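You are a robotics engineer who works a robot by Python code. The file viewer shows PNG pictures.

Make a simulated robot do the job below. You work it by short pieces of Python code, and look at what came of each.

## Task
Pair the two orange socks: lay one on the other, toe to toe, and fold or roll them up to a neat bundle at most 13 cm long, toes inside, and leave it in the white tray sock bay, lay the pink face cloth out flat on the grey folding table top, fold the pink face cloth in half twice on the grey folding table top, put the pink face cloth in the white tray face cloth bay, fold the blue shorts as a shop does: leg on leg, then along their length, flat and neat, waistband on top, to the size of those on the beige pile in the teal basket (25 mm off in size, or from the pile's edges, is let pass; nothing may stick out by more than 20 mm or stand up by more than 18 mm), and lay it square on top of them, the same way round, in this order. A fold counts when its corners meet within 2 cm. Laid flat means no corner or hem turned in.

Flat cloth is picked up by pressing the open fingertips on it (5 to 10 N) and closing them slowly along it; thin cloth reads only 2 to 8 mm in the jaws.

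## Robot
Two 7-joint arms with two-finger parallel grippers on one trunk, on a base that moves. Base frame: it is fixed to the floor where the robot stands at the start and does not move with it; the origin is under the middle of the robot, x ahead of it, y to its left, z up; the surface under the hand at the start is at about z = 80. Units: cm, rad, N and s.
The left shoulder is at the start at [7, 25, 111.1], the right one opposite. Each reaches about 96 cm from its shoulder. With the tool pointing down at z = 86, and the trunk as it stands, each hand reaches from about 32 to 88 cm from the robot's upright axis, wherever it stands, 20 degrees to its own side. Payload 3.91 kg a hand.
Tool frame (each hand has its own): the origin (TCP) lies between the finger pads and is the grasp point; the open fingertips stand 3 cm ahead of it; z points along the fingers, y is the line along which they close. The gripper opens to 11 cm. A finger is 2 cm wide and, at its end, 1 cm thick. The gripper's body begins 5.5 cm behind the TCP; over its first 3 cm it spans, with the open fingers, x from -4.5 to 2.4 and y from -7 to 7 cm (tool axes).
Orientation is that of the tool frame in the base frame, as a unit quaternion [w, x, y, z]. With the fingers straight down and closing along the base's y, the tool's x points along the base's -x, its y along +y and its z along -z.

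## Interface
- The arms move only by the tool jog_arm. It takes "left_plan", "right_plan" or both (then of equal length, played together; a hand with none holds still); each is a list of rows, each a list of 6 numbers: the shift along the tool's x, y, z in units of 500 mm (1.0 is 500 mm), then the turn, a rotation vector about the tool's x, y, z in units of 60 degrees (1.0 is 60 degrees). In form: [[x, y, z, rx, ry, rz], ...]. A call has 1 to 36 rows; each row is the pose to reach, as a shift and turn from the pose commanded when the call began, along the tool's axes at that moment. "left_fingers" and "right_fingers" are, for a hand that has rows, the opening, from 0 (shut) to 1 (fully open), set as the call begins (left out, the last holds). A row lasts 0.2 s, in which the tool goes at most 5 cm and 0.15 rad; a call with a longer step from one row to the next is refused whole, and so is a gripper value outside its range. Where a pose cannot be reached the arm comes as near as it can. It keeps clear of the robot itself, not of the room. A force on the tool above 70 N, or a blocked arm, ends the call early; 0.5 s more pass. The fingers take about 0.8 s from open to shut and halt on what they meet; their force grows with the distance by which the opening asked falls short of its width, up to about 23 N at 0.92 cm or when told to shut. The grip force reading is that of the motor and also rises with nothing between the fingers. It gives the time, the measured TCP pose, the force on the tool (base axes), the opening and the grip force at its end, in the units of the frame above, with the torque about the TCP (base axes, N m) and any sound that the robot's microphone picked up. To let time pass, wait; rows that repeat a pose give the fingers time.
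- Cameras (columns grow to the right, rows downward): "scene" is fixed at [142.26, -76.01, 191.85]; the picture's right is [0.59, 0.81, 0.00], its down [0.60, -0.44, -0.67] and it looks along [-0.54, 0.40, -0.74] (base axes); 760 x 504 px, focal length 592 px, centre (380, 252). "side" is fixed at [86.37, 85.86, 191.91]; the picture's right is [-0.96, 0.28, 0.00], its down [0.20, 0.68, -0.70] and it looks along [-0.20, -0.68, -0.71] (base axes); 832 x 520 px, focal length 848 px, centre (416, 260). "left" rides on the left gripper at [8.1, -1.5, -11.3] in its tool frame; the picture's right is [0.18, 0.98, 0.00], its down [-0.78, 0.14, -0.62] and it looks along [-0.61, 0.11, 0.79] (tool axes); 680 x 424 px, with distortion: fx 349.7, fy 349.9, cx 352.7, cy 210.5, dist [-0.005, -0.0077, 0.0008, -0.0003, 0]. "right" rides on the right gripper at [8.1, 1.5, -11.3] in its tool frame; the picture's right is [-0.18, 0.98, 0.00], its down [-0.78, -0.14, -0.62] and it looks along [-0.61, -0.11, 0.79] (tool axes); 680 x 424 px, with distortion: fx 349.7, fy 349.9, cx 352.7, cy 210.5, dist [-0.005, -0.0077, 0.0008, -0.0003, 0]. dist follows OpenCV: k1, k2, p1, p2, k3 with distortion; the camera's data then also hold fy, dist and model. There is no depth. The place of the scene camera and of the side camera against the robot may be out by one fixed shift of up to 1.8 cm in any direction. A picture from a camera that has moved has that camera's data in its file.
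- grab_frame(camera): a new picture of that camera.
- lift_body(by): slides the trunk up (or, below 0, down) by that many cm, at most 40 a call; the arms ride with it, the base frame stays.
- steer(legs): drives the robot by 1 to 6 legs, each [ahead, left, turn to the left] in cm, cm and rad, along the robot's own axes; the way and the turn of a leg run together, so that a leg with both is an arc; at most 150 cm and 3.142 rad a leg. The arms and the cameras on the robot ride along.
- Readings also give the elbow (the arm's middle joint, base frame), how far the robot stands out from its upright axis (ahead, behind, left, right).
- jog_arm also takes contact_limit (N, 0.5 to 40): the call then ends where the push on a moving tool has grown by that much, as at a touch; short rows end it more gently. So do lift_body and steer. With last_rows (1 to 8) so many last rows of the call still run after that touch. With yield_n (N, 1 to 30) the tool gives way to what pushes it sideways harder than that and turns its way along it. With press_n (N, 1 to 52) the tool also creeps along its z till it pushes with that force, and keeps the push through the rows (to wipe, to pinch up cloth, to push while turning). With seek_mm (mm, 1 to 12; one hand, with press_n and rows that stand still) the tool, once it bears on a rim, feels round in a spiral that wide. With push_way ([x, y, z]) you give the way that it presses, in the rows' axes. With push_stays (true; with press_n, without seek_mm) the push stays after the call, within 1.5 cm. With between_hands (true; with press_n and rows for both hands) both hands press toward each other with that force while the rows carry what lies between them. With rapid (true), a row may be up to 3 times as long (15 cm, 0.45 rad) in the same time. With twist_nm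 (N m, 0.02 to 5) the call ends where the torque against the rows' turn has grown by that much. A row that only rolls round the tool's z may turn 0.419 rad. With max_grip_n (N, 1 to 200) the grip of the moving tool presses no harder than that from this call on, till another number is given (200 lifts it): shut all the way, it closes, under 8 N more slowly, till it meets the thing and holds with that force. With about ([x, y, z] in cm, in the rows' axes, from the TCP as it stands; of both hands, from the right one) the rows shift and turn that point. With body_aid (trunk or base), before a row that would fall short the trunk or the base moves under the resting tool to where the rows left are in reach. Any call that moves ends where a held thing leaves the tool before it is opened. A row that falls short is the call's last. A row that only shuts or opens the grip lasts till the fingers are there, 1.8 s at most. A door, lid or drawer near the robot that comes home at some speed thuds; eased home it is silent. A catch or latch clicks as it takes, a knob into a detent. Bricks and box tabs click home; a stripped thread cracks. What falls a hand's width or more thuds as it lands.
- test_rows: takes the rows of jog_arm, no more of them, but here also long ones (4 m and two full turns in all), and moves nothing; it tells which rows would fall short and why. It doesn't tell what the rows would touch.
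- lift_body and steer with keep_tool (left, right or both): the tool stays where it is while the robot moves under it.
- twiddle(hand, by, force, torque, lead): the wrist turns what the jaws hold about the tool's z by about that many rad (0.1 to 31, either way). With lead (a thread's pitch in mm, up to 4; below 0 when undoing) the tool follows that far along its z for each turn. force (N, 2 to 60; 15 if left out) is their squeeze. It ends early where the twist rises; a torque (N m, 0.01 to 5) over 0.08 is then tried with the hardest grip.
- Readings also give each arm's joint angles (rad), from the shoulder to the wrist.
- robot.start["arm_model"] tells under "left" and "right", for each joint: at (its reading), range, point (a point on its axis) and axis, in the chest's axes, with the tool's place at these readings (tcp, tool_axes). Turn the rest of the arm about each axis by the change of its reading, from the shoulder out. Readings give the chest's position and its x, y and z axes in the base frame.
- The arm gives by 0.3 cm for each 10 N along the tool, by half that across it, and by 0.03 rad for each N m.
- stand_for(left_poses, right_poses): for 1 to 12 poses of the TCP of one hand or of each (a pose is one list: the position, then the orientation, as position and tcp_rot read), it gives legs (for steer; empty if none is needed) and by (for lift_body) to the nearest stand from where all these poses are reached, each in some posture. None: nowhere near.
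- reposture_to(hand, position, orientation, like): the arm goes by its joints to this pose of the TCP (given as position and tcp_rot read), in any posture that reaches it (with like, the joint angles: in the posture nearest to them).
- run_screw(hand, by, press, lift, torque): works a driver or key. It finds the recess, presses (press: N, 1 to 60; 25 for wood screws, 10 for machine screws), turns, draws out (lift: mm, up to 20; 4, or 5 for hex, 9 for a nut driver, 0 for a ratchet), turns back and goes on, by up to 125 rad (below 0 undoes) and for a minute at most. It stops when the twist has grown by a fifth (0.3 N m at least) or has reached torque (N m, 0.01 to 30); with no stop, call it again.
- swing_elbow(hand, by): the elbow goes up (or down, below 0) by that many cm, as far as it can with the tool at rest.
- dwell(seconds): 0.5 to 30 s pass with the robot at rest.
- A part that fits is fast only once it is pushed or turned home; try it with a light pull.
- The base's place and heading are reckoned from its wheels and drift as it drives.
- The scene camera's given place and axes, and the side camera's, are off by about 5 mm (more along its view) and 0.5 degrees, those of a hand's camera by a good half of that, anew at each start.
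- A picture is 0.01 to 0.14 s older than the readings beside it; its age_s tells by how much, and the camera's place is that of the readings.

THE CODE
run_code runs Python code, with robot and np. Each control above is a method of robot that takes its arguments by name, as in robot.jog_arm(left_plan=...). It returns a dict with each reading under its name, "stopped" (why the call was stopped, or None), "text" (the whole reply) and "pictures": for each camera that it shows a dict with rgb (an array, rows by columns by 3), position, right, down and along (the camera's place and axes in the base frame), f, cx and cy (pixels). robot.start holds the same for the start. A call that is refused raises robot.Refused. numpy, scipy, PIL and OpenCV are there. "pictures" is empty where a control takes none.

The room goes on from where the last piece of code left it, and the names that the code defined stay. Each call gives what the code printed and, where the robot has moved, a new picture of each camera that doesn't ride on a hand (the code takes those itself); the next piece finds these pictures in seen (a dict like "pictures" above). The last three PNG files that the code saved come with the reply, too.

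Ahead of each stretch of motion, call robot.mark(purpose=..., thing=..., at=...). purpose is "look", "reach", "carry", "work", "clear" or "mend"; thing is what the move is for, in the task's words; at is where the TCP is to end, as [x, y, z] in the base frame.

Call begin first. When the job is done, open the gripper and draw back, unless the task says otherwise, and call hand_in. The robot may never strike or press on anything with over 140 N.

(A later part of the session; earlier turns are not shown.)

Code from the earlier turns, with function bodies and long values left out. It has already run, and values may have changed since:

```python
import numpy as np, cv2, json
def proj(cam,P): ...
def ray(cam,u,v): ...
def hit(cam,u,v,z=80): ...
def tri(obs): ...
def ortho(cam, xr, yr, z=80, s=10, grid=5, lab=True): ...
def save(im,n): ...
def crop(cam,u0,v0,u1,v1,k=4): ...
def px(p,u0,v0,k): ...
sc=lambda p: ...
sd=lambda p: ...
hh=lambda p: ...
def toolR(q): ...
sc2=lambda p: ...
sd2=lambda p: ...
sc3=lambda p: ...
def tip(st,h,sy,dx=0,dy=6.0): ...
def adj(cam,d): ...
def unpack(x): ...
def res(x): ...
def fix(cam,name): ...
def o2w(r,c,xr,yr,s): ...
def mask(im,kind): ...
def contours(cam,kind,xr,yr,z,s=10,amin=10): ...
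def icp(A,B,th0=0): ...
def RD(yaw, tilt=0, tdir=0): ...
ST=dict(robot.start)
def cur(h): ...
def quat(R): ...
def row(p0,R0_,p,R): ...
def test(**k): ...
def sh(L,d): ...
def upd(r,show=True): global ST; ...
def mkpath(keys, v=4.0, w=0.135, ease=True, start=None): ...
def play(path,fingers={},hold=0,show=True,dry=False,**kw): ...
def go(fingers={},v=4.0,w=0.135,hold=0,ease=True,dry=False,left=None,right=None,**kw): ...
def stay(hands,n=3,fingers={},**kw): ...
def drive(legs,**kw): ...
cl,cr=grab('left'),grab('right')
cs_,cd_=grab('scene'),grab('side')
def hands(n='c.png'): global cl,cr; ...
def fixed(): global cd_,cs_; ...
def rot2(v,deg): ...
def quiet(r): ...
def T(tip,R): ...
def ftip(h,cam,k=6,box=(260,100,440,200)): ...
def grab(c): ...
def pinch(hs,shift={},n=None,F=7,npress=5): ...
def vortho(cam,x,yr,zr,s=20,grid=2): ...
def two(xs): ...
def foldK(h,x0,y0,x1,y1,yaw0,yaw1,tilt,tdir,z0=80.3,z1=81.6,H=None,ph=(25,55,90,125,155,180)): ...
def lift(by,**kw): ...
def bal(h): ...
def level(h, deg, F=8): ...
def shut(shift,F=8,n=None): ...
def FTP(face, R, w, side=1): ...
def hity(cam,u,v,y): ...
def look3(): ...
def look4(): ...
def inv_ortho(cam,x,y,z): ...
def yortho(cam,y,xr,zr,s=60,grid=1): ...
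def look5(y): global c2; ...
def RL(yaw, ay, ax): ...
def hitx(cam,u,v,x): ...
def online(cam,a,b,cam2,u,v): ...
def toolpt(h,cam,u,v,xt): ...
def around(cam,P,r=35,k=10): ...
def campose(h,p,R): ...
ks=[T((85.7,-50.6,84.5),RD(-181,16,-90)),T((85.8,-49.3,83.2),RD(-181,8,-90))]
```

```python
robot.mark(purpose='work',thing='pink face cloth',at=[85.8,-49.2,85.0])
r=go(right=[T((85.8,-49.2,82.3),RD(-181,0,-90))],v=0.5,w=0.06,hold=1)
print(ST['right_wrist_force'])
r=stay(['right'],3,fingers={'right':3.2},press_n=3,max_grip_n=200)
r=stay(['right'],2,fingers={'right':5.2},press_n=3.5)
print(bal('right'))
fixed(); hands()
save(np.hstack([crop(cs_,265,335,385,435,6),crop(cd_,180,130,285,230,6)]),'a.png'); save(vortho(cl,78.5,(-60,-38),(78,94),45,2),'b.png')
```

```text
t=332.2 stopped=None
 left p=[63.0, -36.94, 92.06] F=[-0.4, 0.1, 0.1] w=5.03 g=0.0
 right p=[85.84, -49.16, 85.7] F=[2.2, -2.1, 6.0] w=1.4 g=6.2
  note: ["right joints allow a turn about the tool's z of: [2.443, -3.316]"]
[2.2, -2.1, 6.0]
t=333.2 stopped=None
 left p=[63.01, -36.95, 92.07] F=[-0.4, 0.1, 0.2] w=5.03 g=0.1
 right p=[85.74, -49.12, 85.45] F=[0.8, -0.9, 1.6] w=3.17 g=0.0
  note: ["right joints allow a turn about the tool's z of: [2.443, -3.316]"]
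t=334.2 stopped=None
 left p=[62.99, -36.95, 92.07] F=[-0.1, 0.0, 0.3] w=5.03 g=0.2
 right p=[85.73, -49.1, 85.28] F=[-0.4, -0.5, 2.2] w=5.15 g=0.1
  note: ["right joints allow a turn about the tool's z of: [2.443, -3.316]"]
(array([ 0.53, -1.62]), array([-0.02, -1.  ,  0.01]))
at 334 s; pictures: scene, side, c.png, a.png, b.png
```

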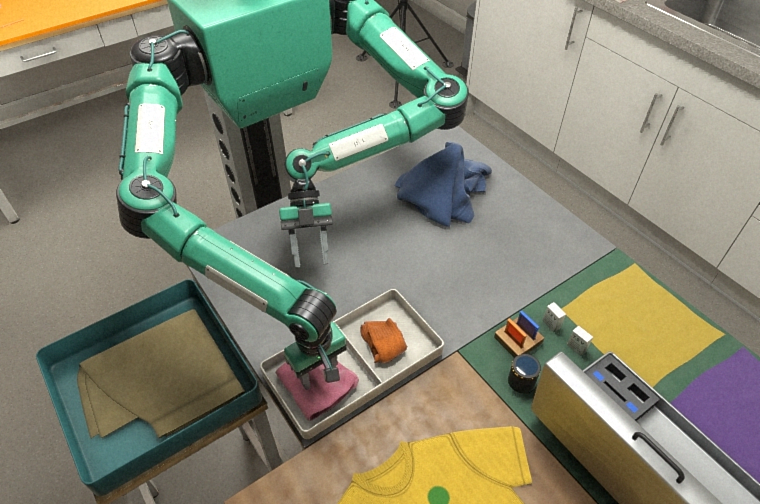

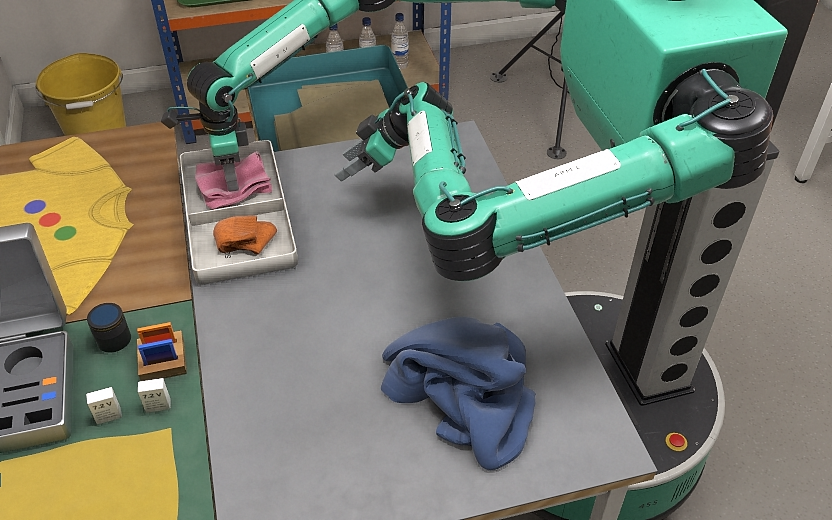

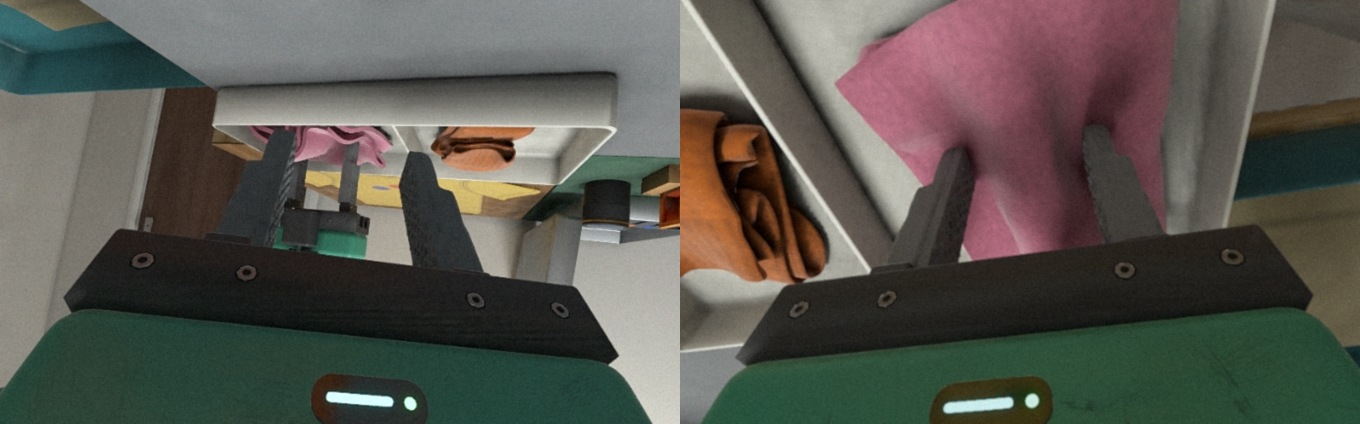

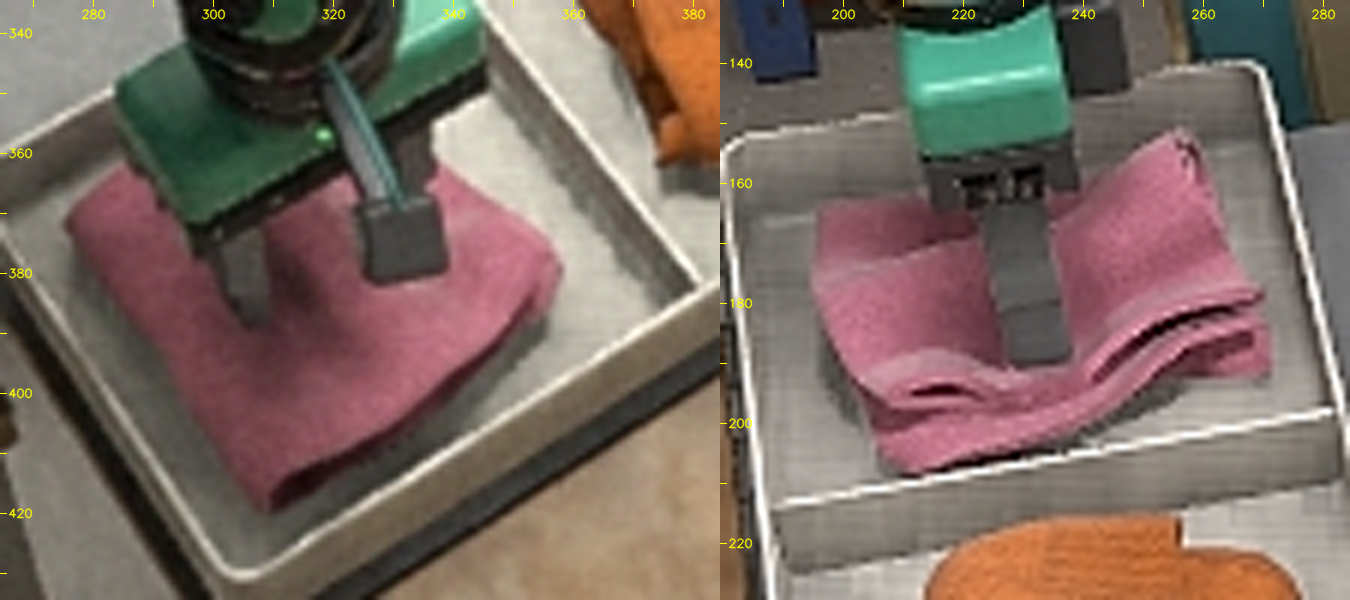

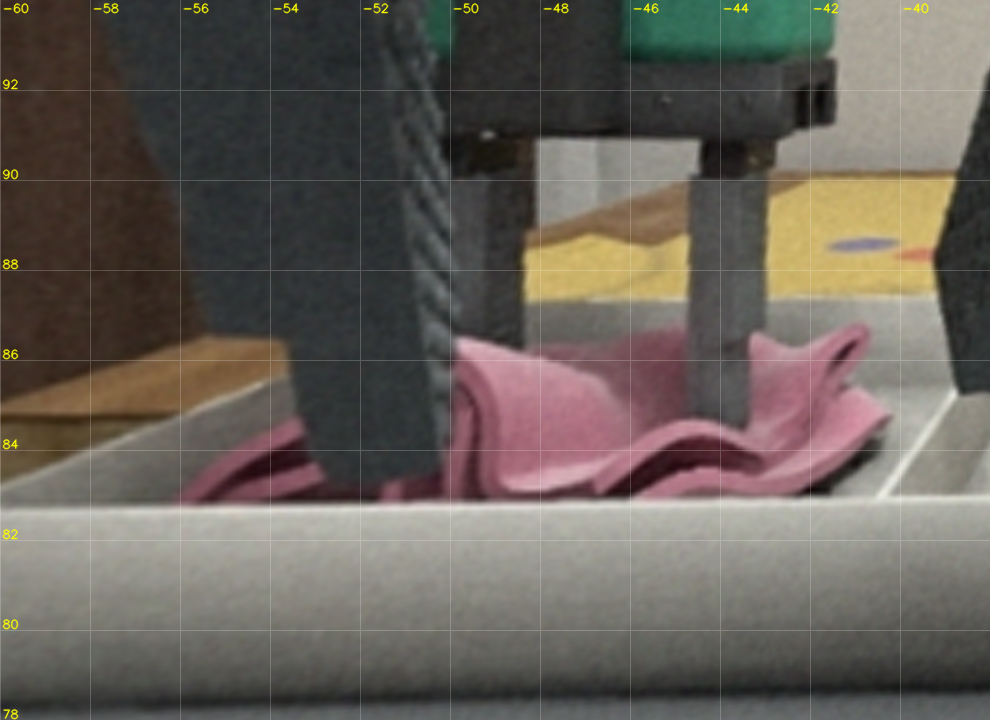

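```python
r=stay(['right'],2,fingers={'right':6.6},press_n=4)
r=stay(['right'],2,fingers={'right':8.0},press_n=4)
print(bal('right'))
fixed(); hands()
save(np.hstack([crop(cs_,265,335,385,435,6),crop(cd_,180,130,285,230,6)]),'a.png'); save(vortho(cl,78.5,(-60,-38),(78,94),45,2),'b.png')
```

```text
t=335.0 stopped=None
 left p=[63.0, -36.96, 92.07] F=[-0.3, 0.1, 0.1] w=5.03 g=0.1
 right p=[85.74, -49.2, 85.23] F=[0.7, -1.3, 2.5] w=6.6 g=0.1
  note: ["right joints allow a turn about the tool's z of: [2.443, -3.316]"]
t=335.8 stopped=None
 left p=[62.98, -36.97, 92.08] F=[-0.1, -0.1, 0.0] w=5.03 g=0.1
 right p=[85.74, -49.16, 85.14] F=[-0.4, -2.2, 3.7] w=7.92 g=0.1
  note: ["right joints allow a turn about the tool's z of: [2.443, -3.316]"]
(array([ 0.29, -2.34]), array([-0.02, -1.  ,  0.  ]))
at 336 s; pictures: scene, side, c.png, a.png, b.png
```

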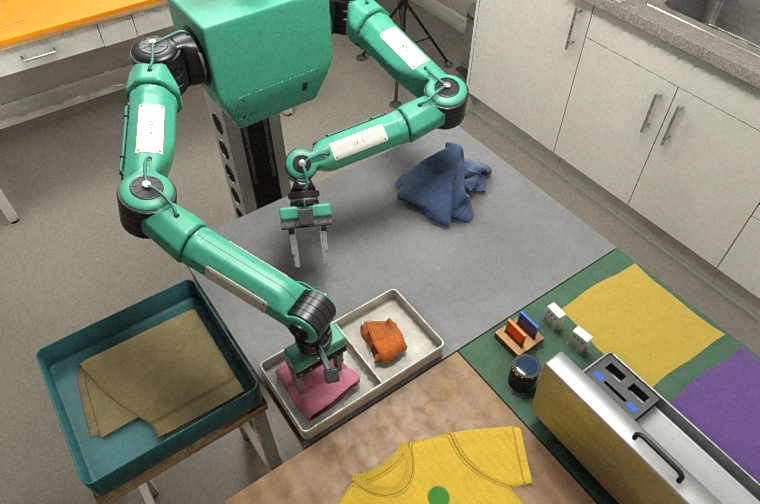

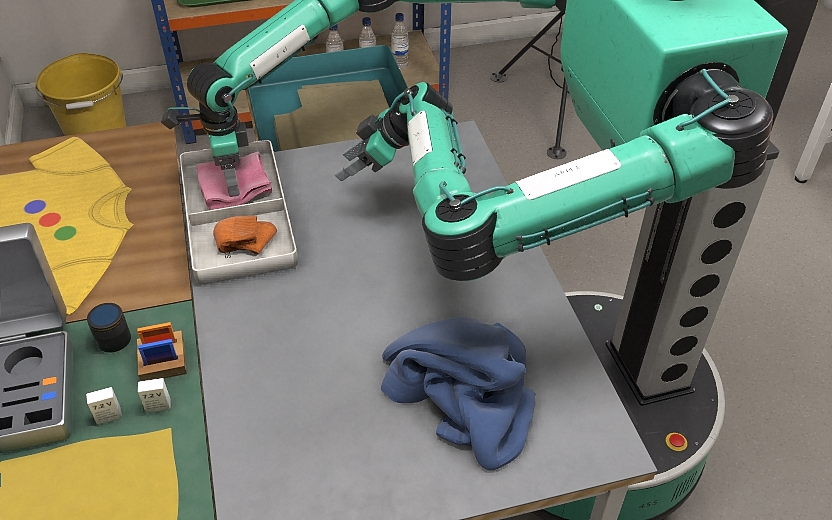

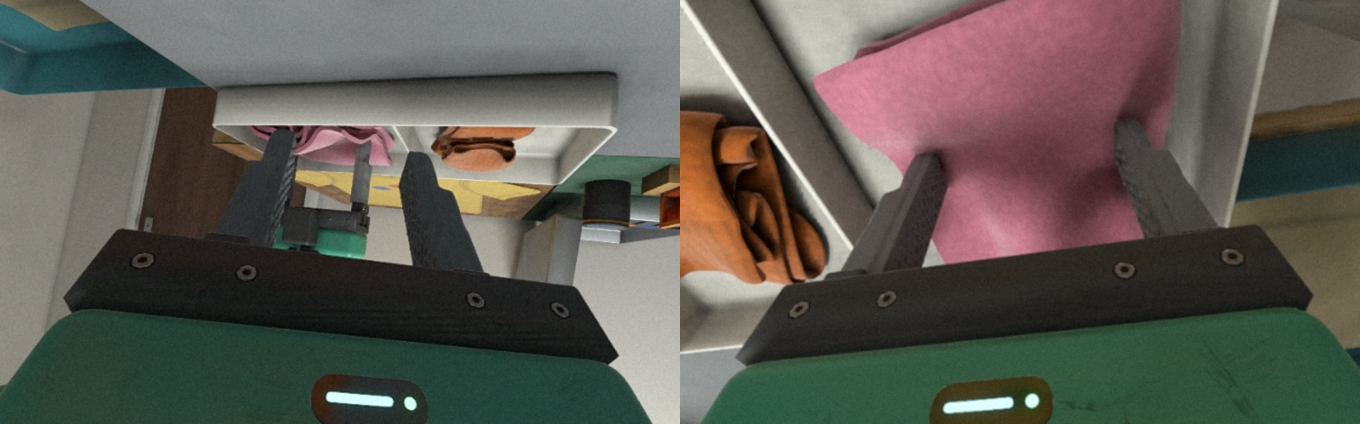

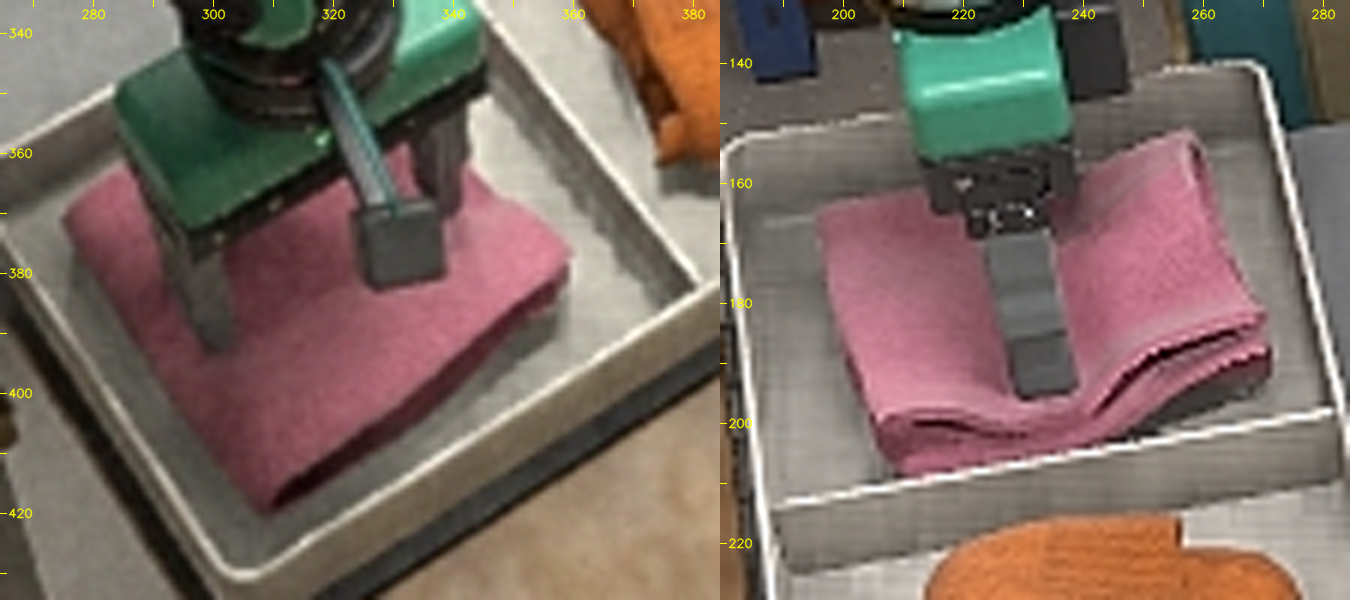

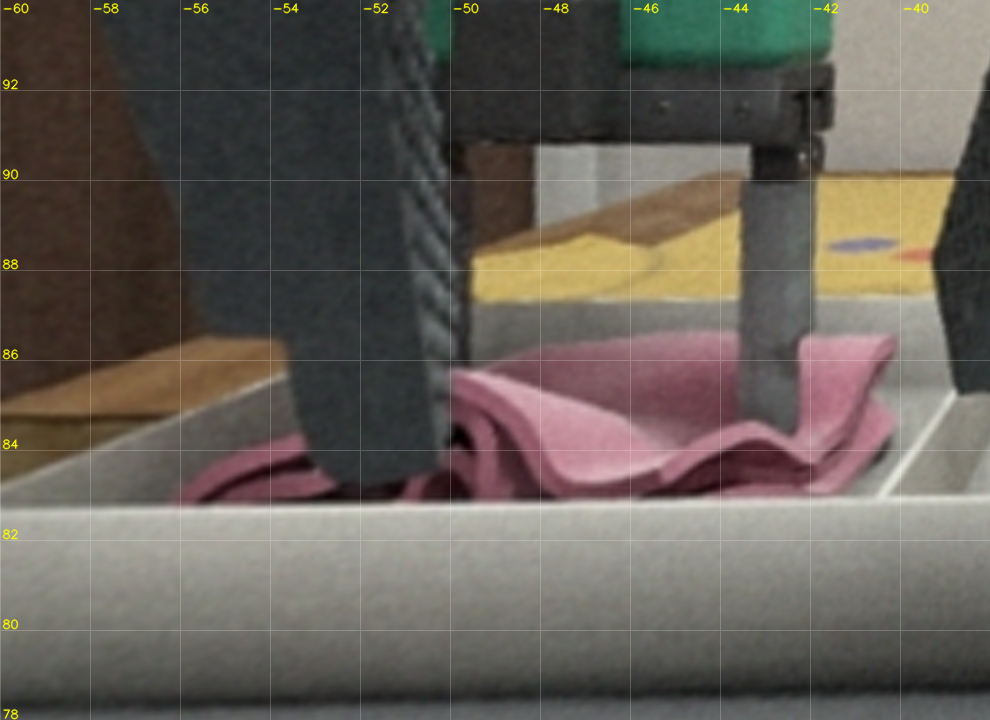

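```python
robot.mark(purpose='work',thing='pink face cloth',at=[80.6,-49.8,89.5])
ks=[T((85.7,-49.2,85.0),RD(-181)),T((83.0,-49.5,87.0),RD(-181)),T((80.8,-49.7,86.8),RD(-181))]
r=go(right=ks,v=1.6,hold=0)
fixed(); hands()
save(np.hstack([crop(cs_,265,335,385,435,6),crop(cd_,180,130,285,230,6)]),'a.png'); save(np.hstack([vortho(cl,78.5,(-60,-38),(78,94),30,2),cv2.resize(ortho(cr,(74,98),(-62,-38),82,20,2),(480,480))]),'b.png')
```

```text
t=337.6 stopped=None
 left p=[63.02, -36.95, 92.06] F=[-0.1, 0.1, 0.3] w=5.03 g=0.1
 right p=[80.77, -49.64, 89.73] F=[0.1, -0.6, -0.1] w=8.0 g=0.1
  note: ["right joints allow a turn about the tool's z of: [2.269, -3.491]"]
at 338 s; pictures: scene, side, c.png, a.png, b.png
```

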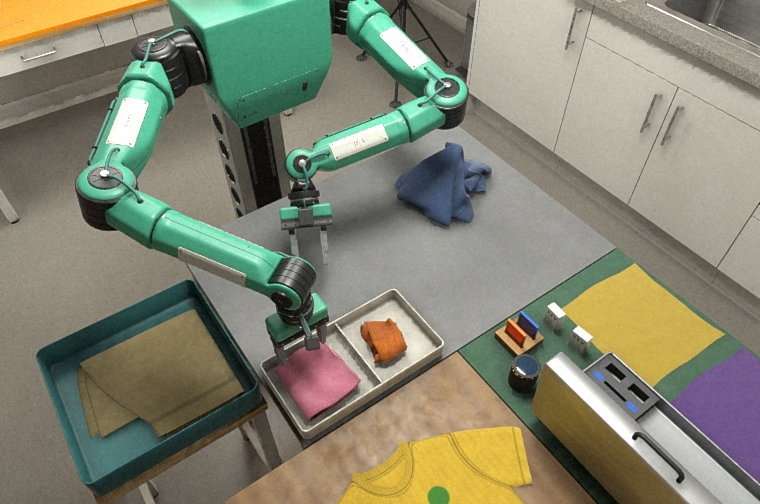

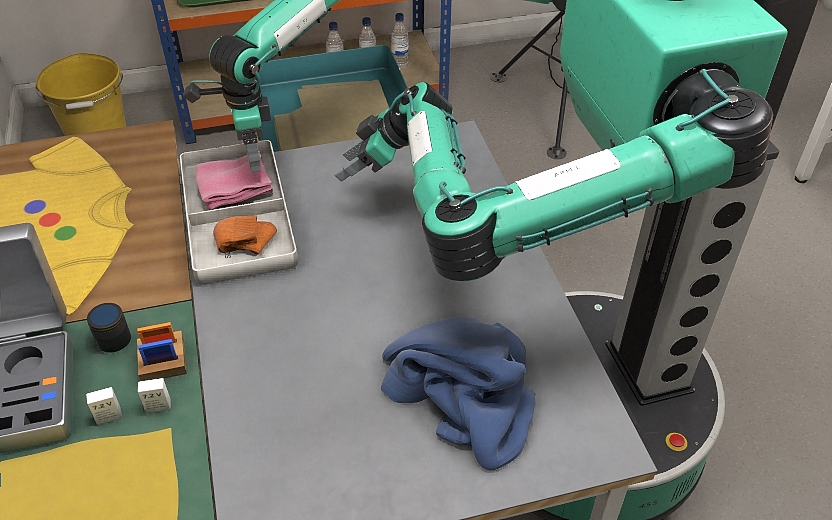

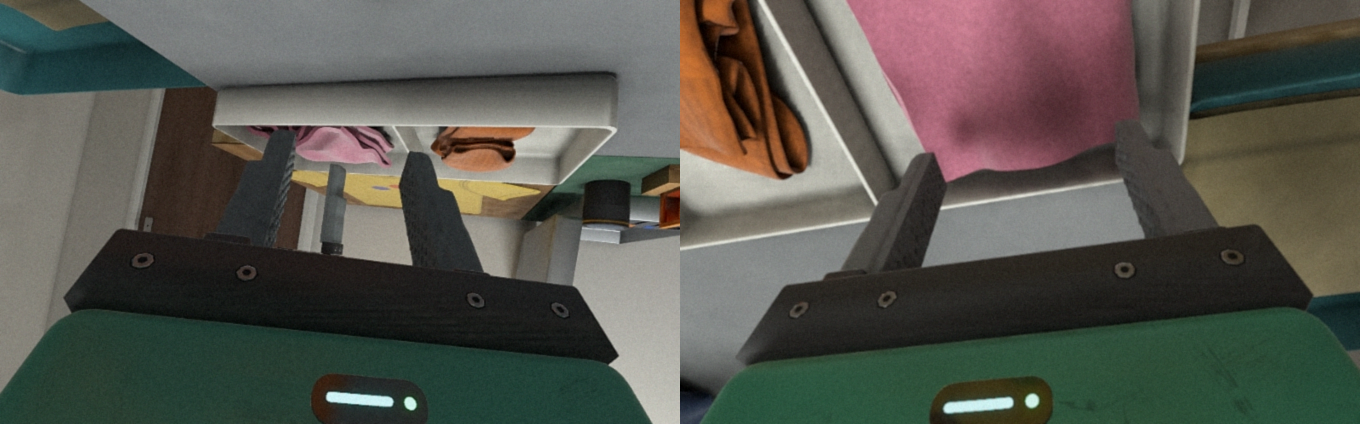

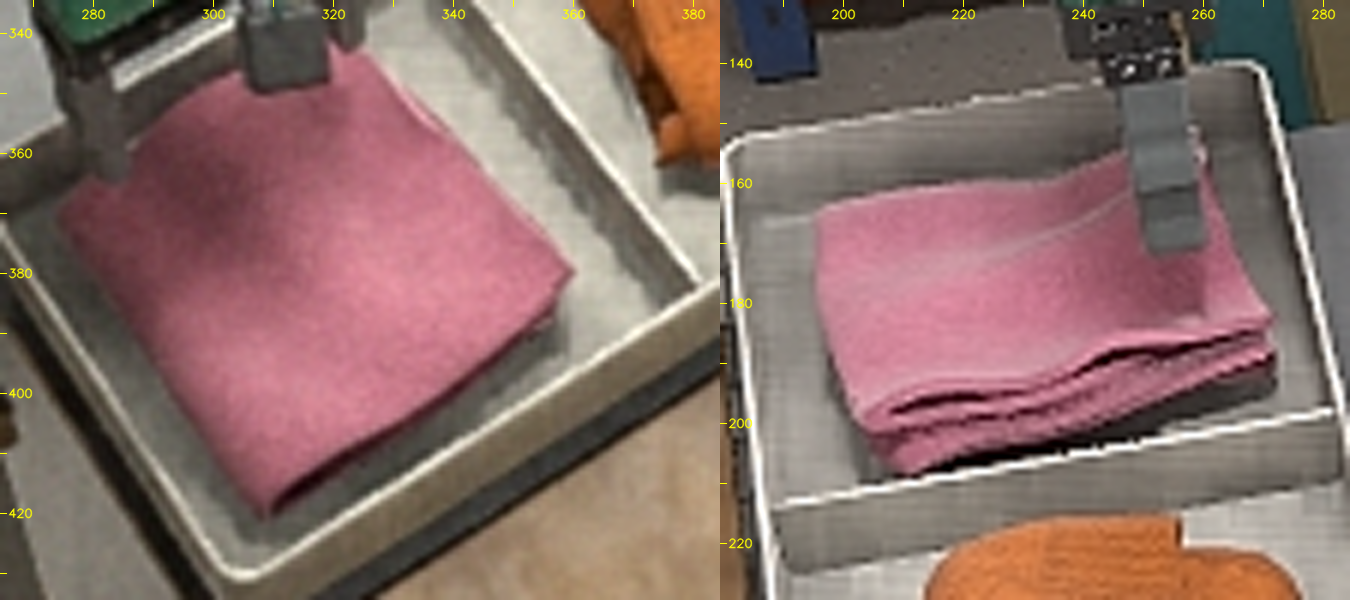

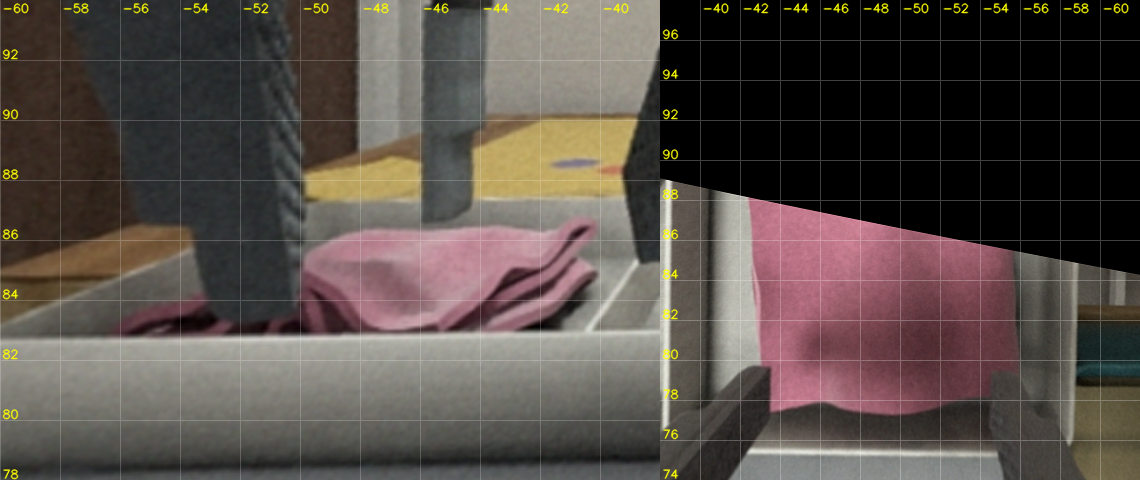

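```python
robot.mark(purpose='work',thing='pink face cloth',at=[80.4,-49.6,85.0])
r=go(right=[T((80.4,-49.6,82.1),RD(-181))],fingers={'right':7.0},v=1.3,hold=1)
r=stay(['right'],3,press_n=4,push_stays=True)
r=stay(['right'],2,fingers={'right':8.6},press_n=4.5)
print(bal('right'))
fixed(); hands()
save(np.hstack([crop(cs_,265,335,385,435,6),crop(cd_,180,130,285,230,6)]),'a.png'); save(np.hstack([vortho(cl,78.5,(-60,-38),(78,94),30,2),cv2.resize(ortho(cr,(74,98),(-62,-38),82,20,2),(480,480))]),'b.png')
```

```text
t=339.1 stopped=None
 left p=[62.99, -36.92, 92.09] F=[-0.2, 0.2, 0.0] w=5.03 g=0.1
 right p=[80.39, -49.54, 85.27] F=[0.4, 1.1, 4.0] w=7.0 g=0.1
  note: ["right joints allow a turn about the tool's z of: [2.269, -3.491]"]
t=340.0 stopped=None
 left p=[62.99, -36.94, 92.07] F=[-0.3, 0.1, 0.0] w=5.03 g=0.1
 right p=[80.4, -49.56, 85.26] F=[0.4, 0.8, 4.4] w=7.0 g=0.0
  note: ["right joints allow a turn about the tool's z of: [2.269, -3.491]"]
t=340.8 stopped=None
 left p=[62.98, -36.95, 92.08] F=[-0.2, 0.1, 0.1] w=5.03 g=0.1
 right p=[80.44, -49.62, 85.2] F=[-0.6, -0.6, 3.9] w=8.53 g=0.0
  note: ["right joints allow a turn about the tool's z of: [2.269, -3.491]"]
(array([ 1.45, -2.54]), array([-0.02, -1.  ,  0.  ]))
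at 341 s; pictures: scene, side, c.png, a.png, b.png
```

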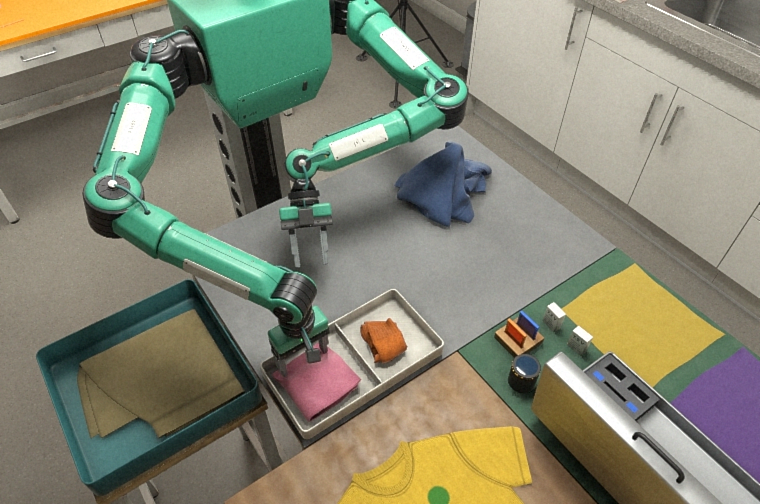

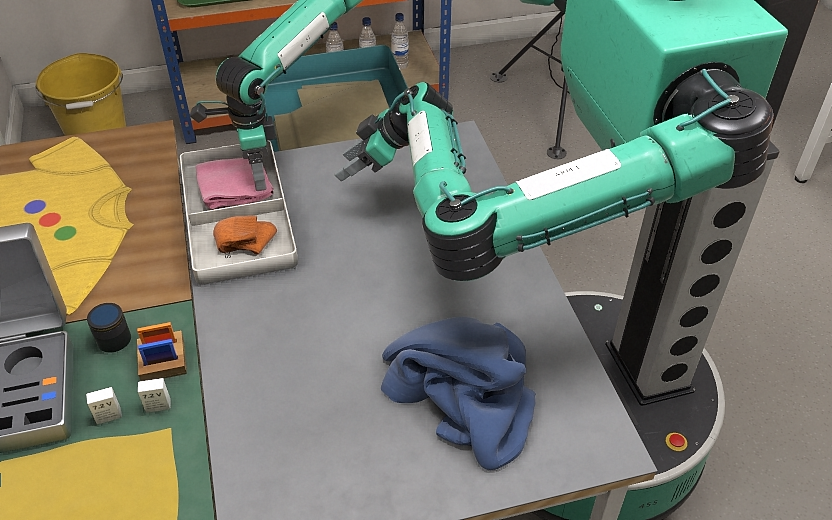

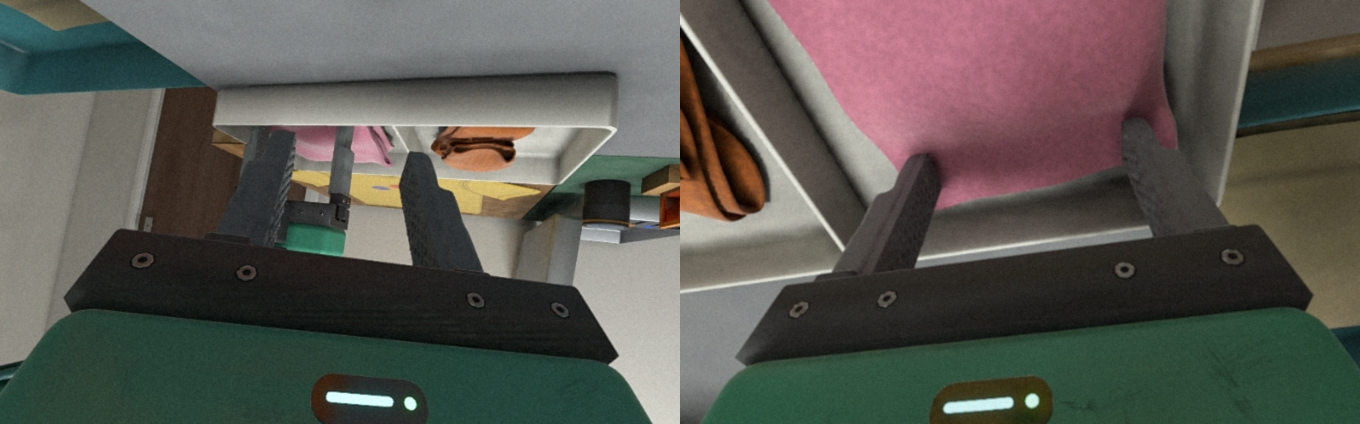

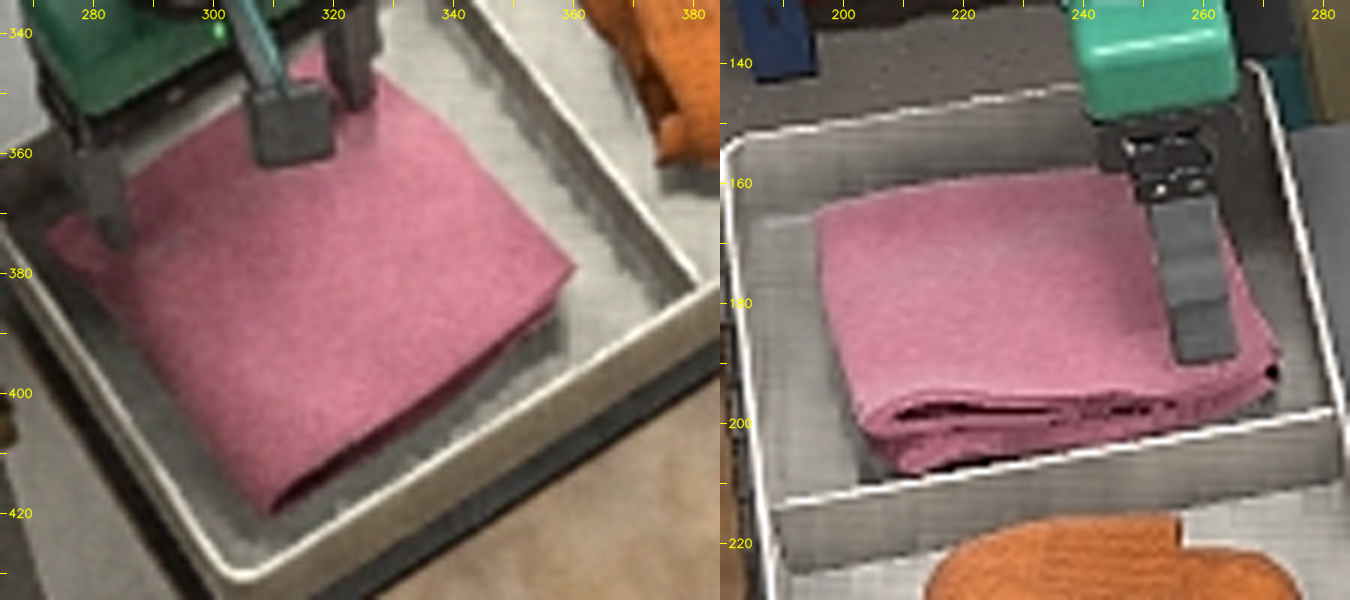

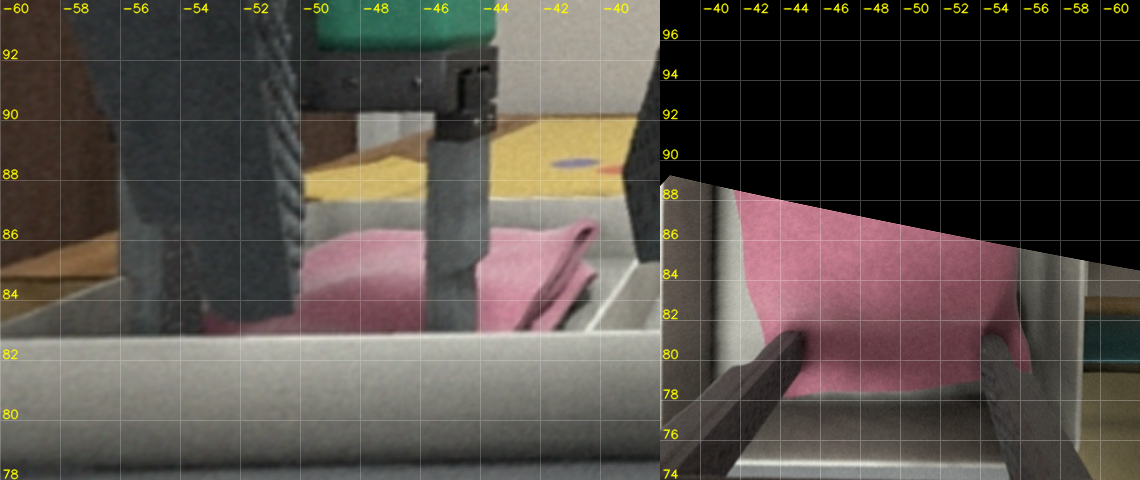

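```python
robot.mark(purpose='clear',thing='pink face cloth',at=[78,-47,97])
r=go(right=[T((80.4,-49.6,85.5),RD(-181)),T((78,-47.5,94),RD(-175))],v=2.5)
fixed(); hands()
save(np.hstack([crop(cs_,265,335,385,435,6),crop(cd_,180,130,285,230,6)]),'a.png'); save(crop(cd_,190,175,280,215,14),'b.png')
```

```text
t=342.7 stopped=None
 left p=[63.01, -36.95, 92.06] F=[0.0, 0.1, 0.3] w=5.03 g=0.1
 right p=[77.96, -47.48, 96.98] F=[0.1, -0.2, -0.3] w=8.6 g=0.2
  note: ["right joints allow a turn about the tool's z of: [2.443, -3.491]"]
at 343 s; pictures: scene, side, c.png, a.png, b.png
```

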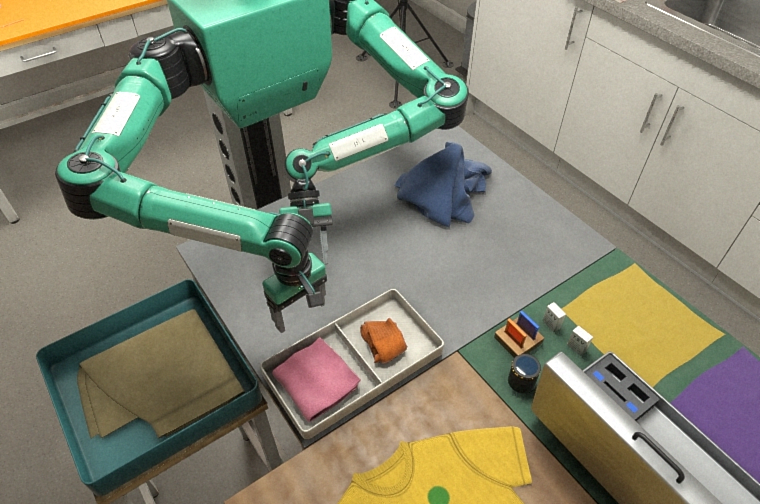

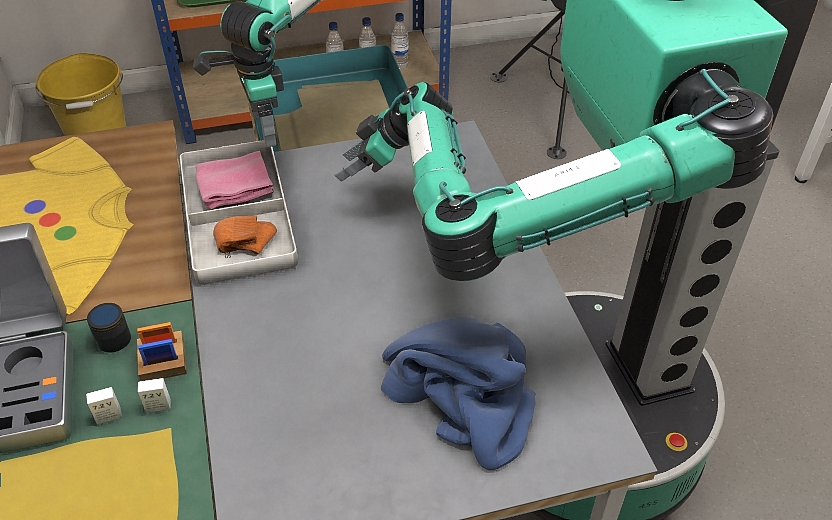

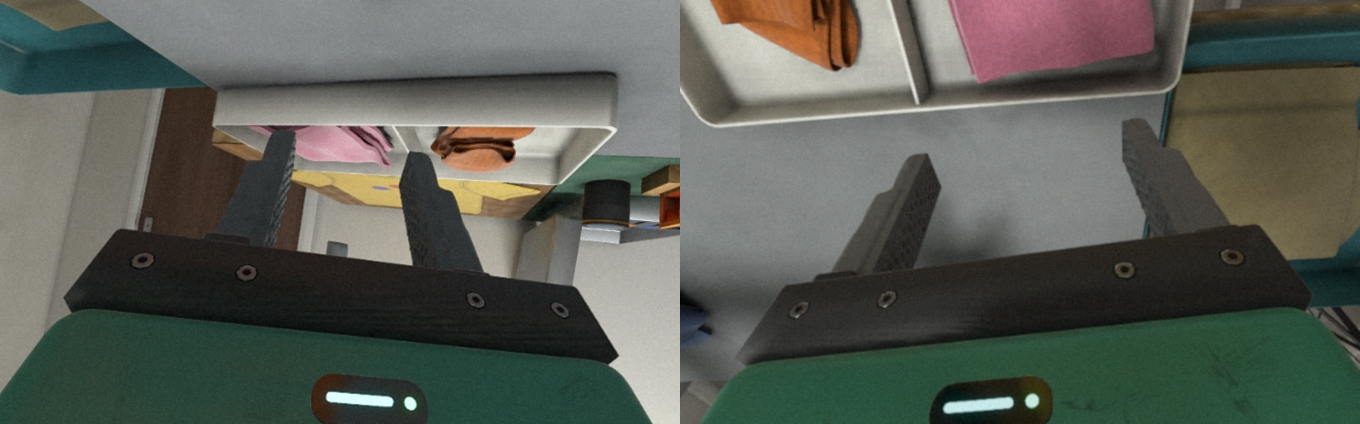

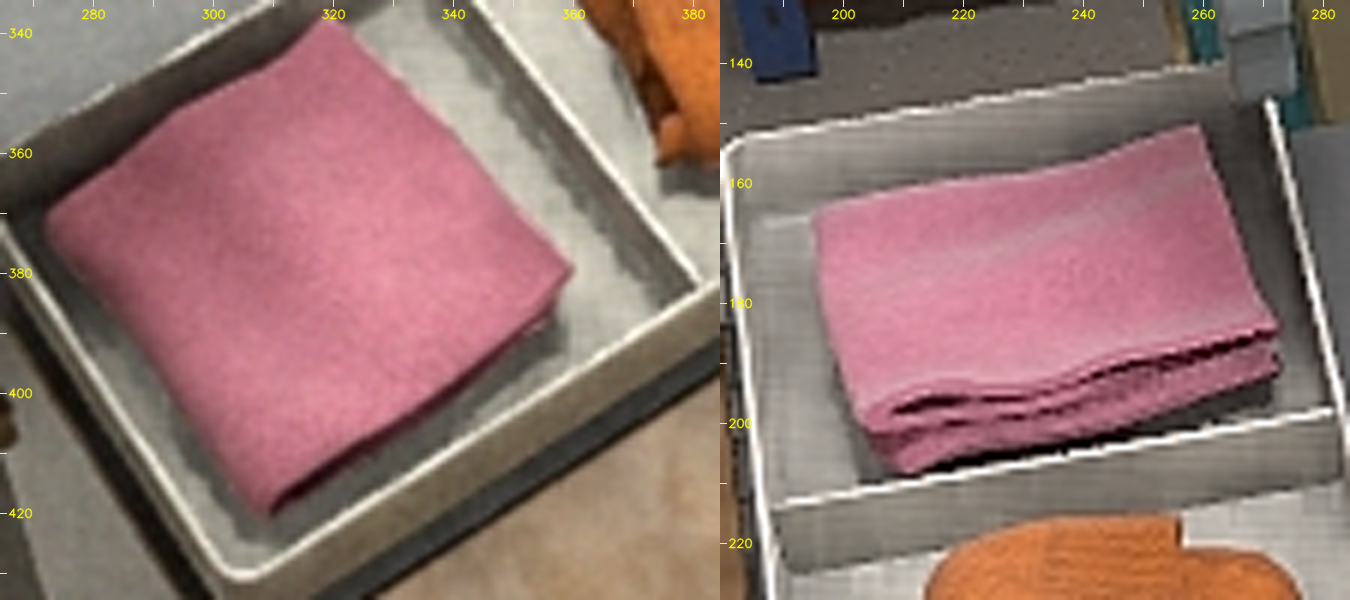

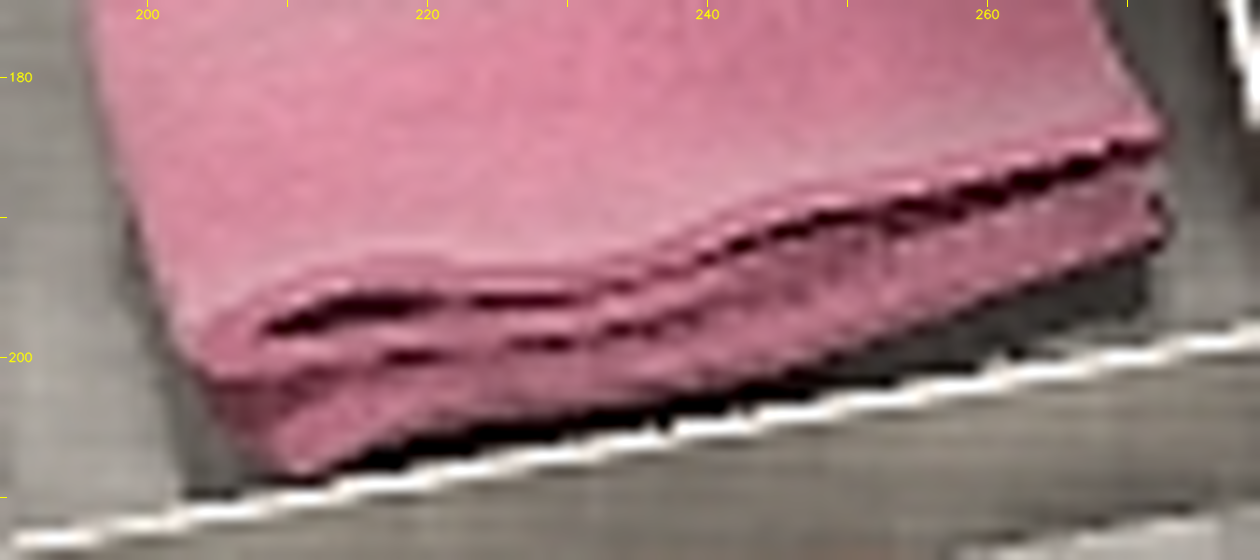

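```python
def avg(cam,n=8):
    cs=[grab(cam) for i in range(n)]; c=dict(cs[0]); c['rgb']=np.mean([k['rgb'].astype(float) for k in cs],0).round().astype(np.uint8); return c
def gam(im,g=0.55): return (255*(im/255.)**g).astype(np.uint8)
a=avg('side'); save(gam(crop(a,225,145,285,212,15),0.7),'a.png')
b=avg('right'); save(gam(crop(b,230,0,520,130,4),0.7),'b.png')
```

```text
at 343 s; pictures: a.png, b.png
```

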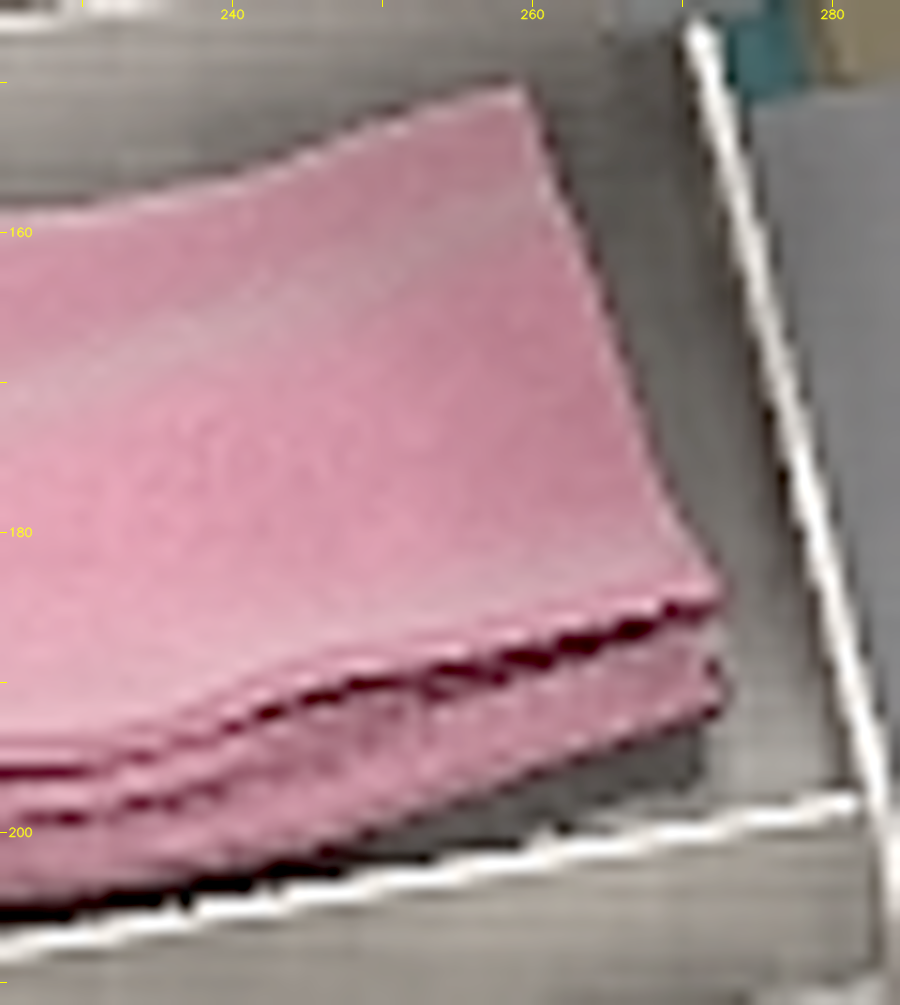

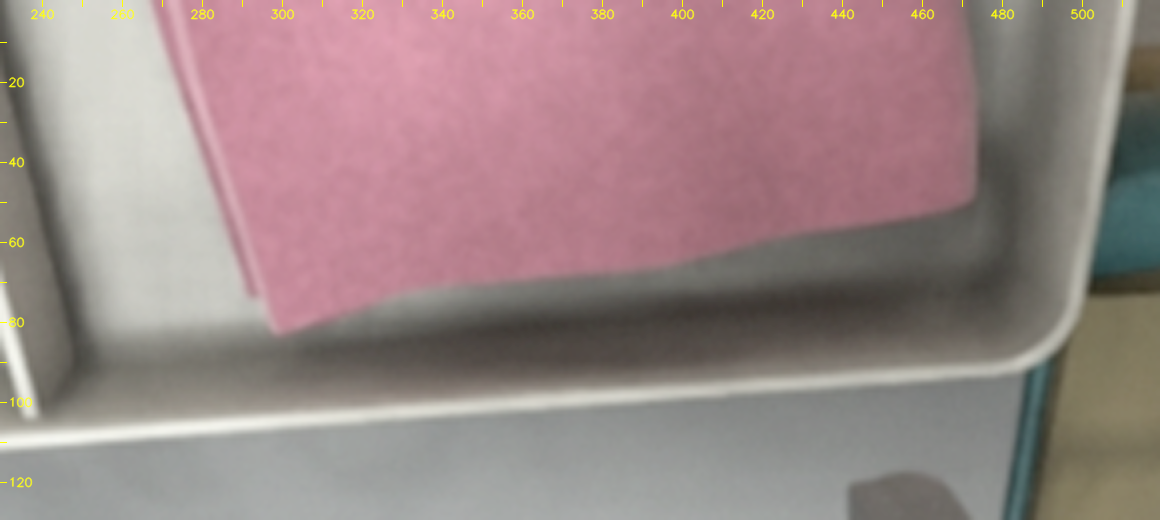

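```python
sc=avg('scene'); sd=avg('side')
save(gam(crop(sc,385,130,505,240,9),0.7),'a.png'); save(gam(crop(sd,370,305,550,480,6),0.7),'b.png'); save(gam(crop(sc,30,275,275,500,4),0.7),'d.png')
```

```text
at 343 s; pictures: a.png, b.png, d.png
```

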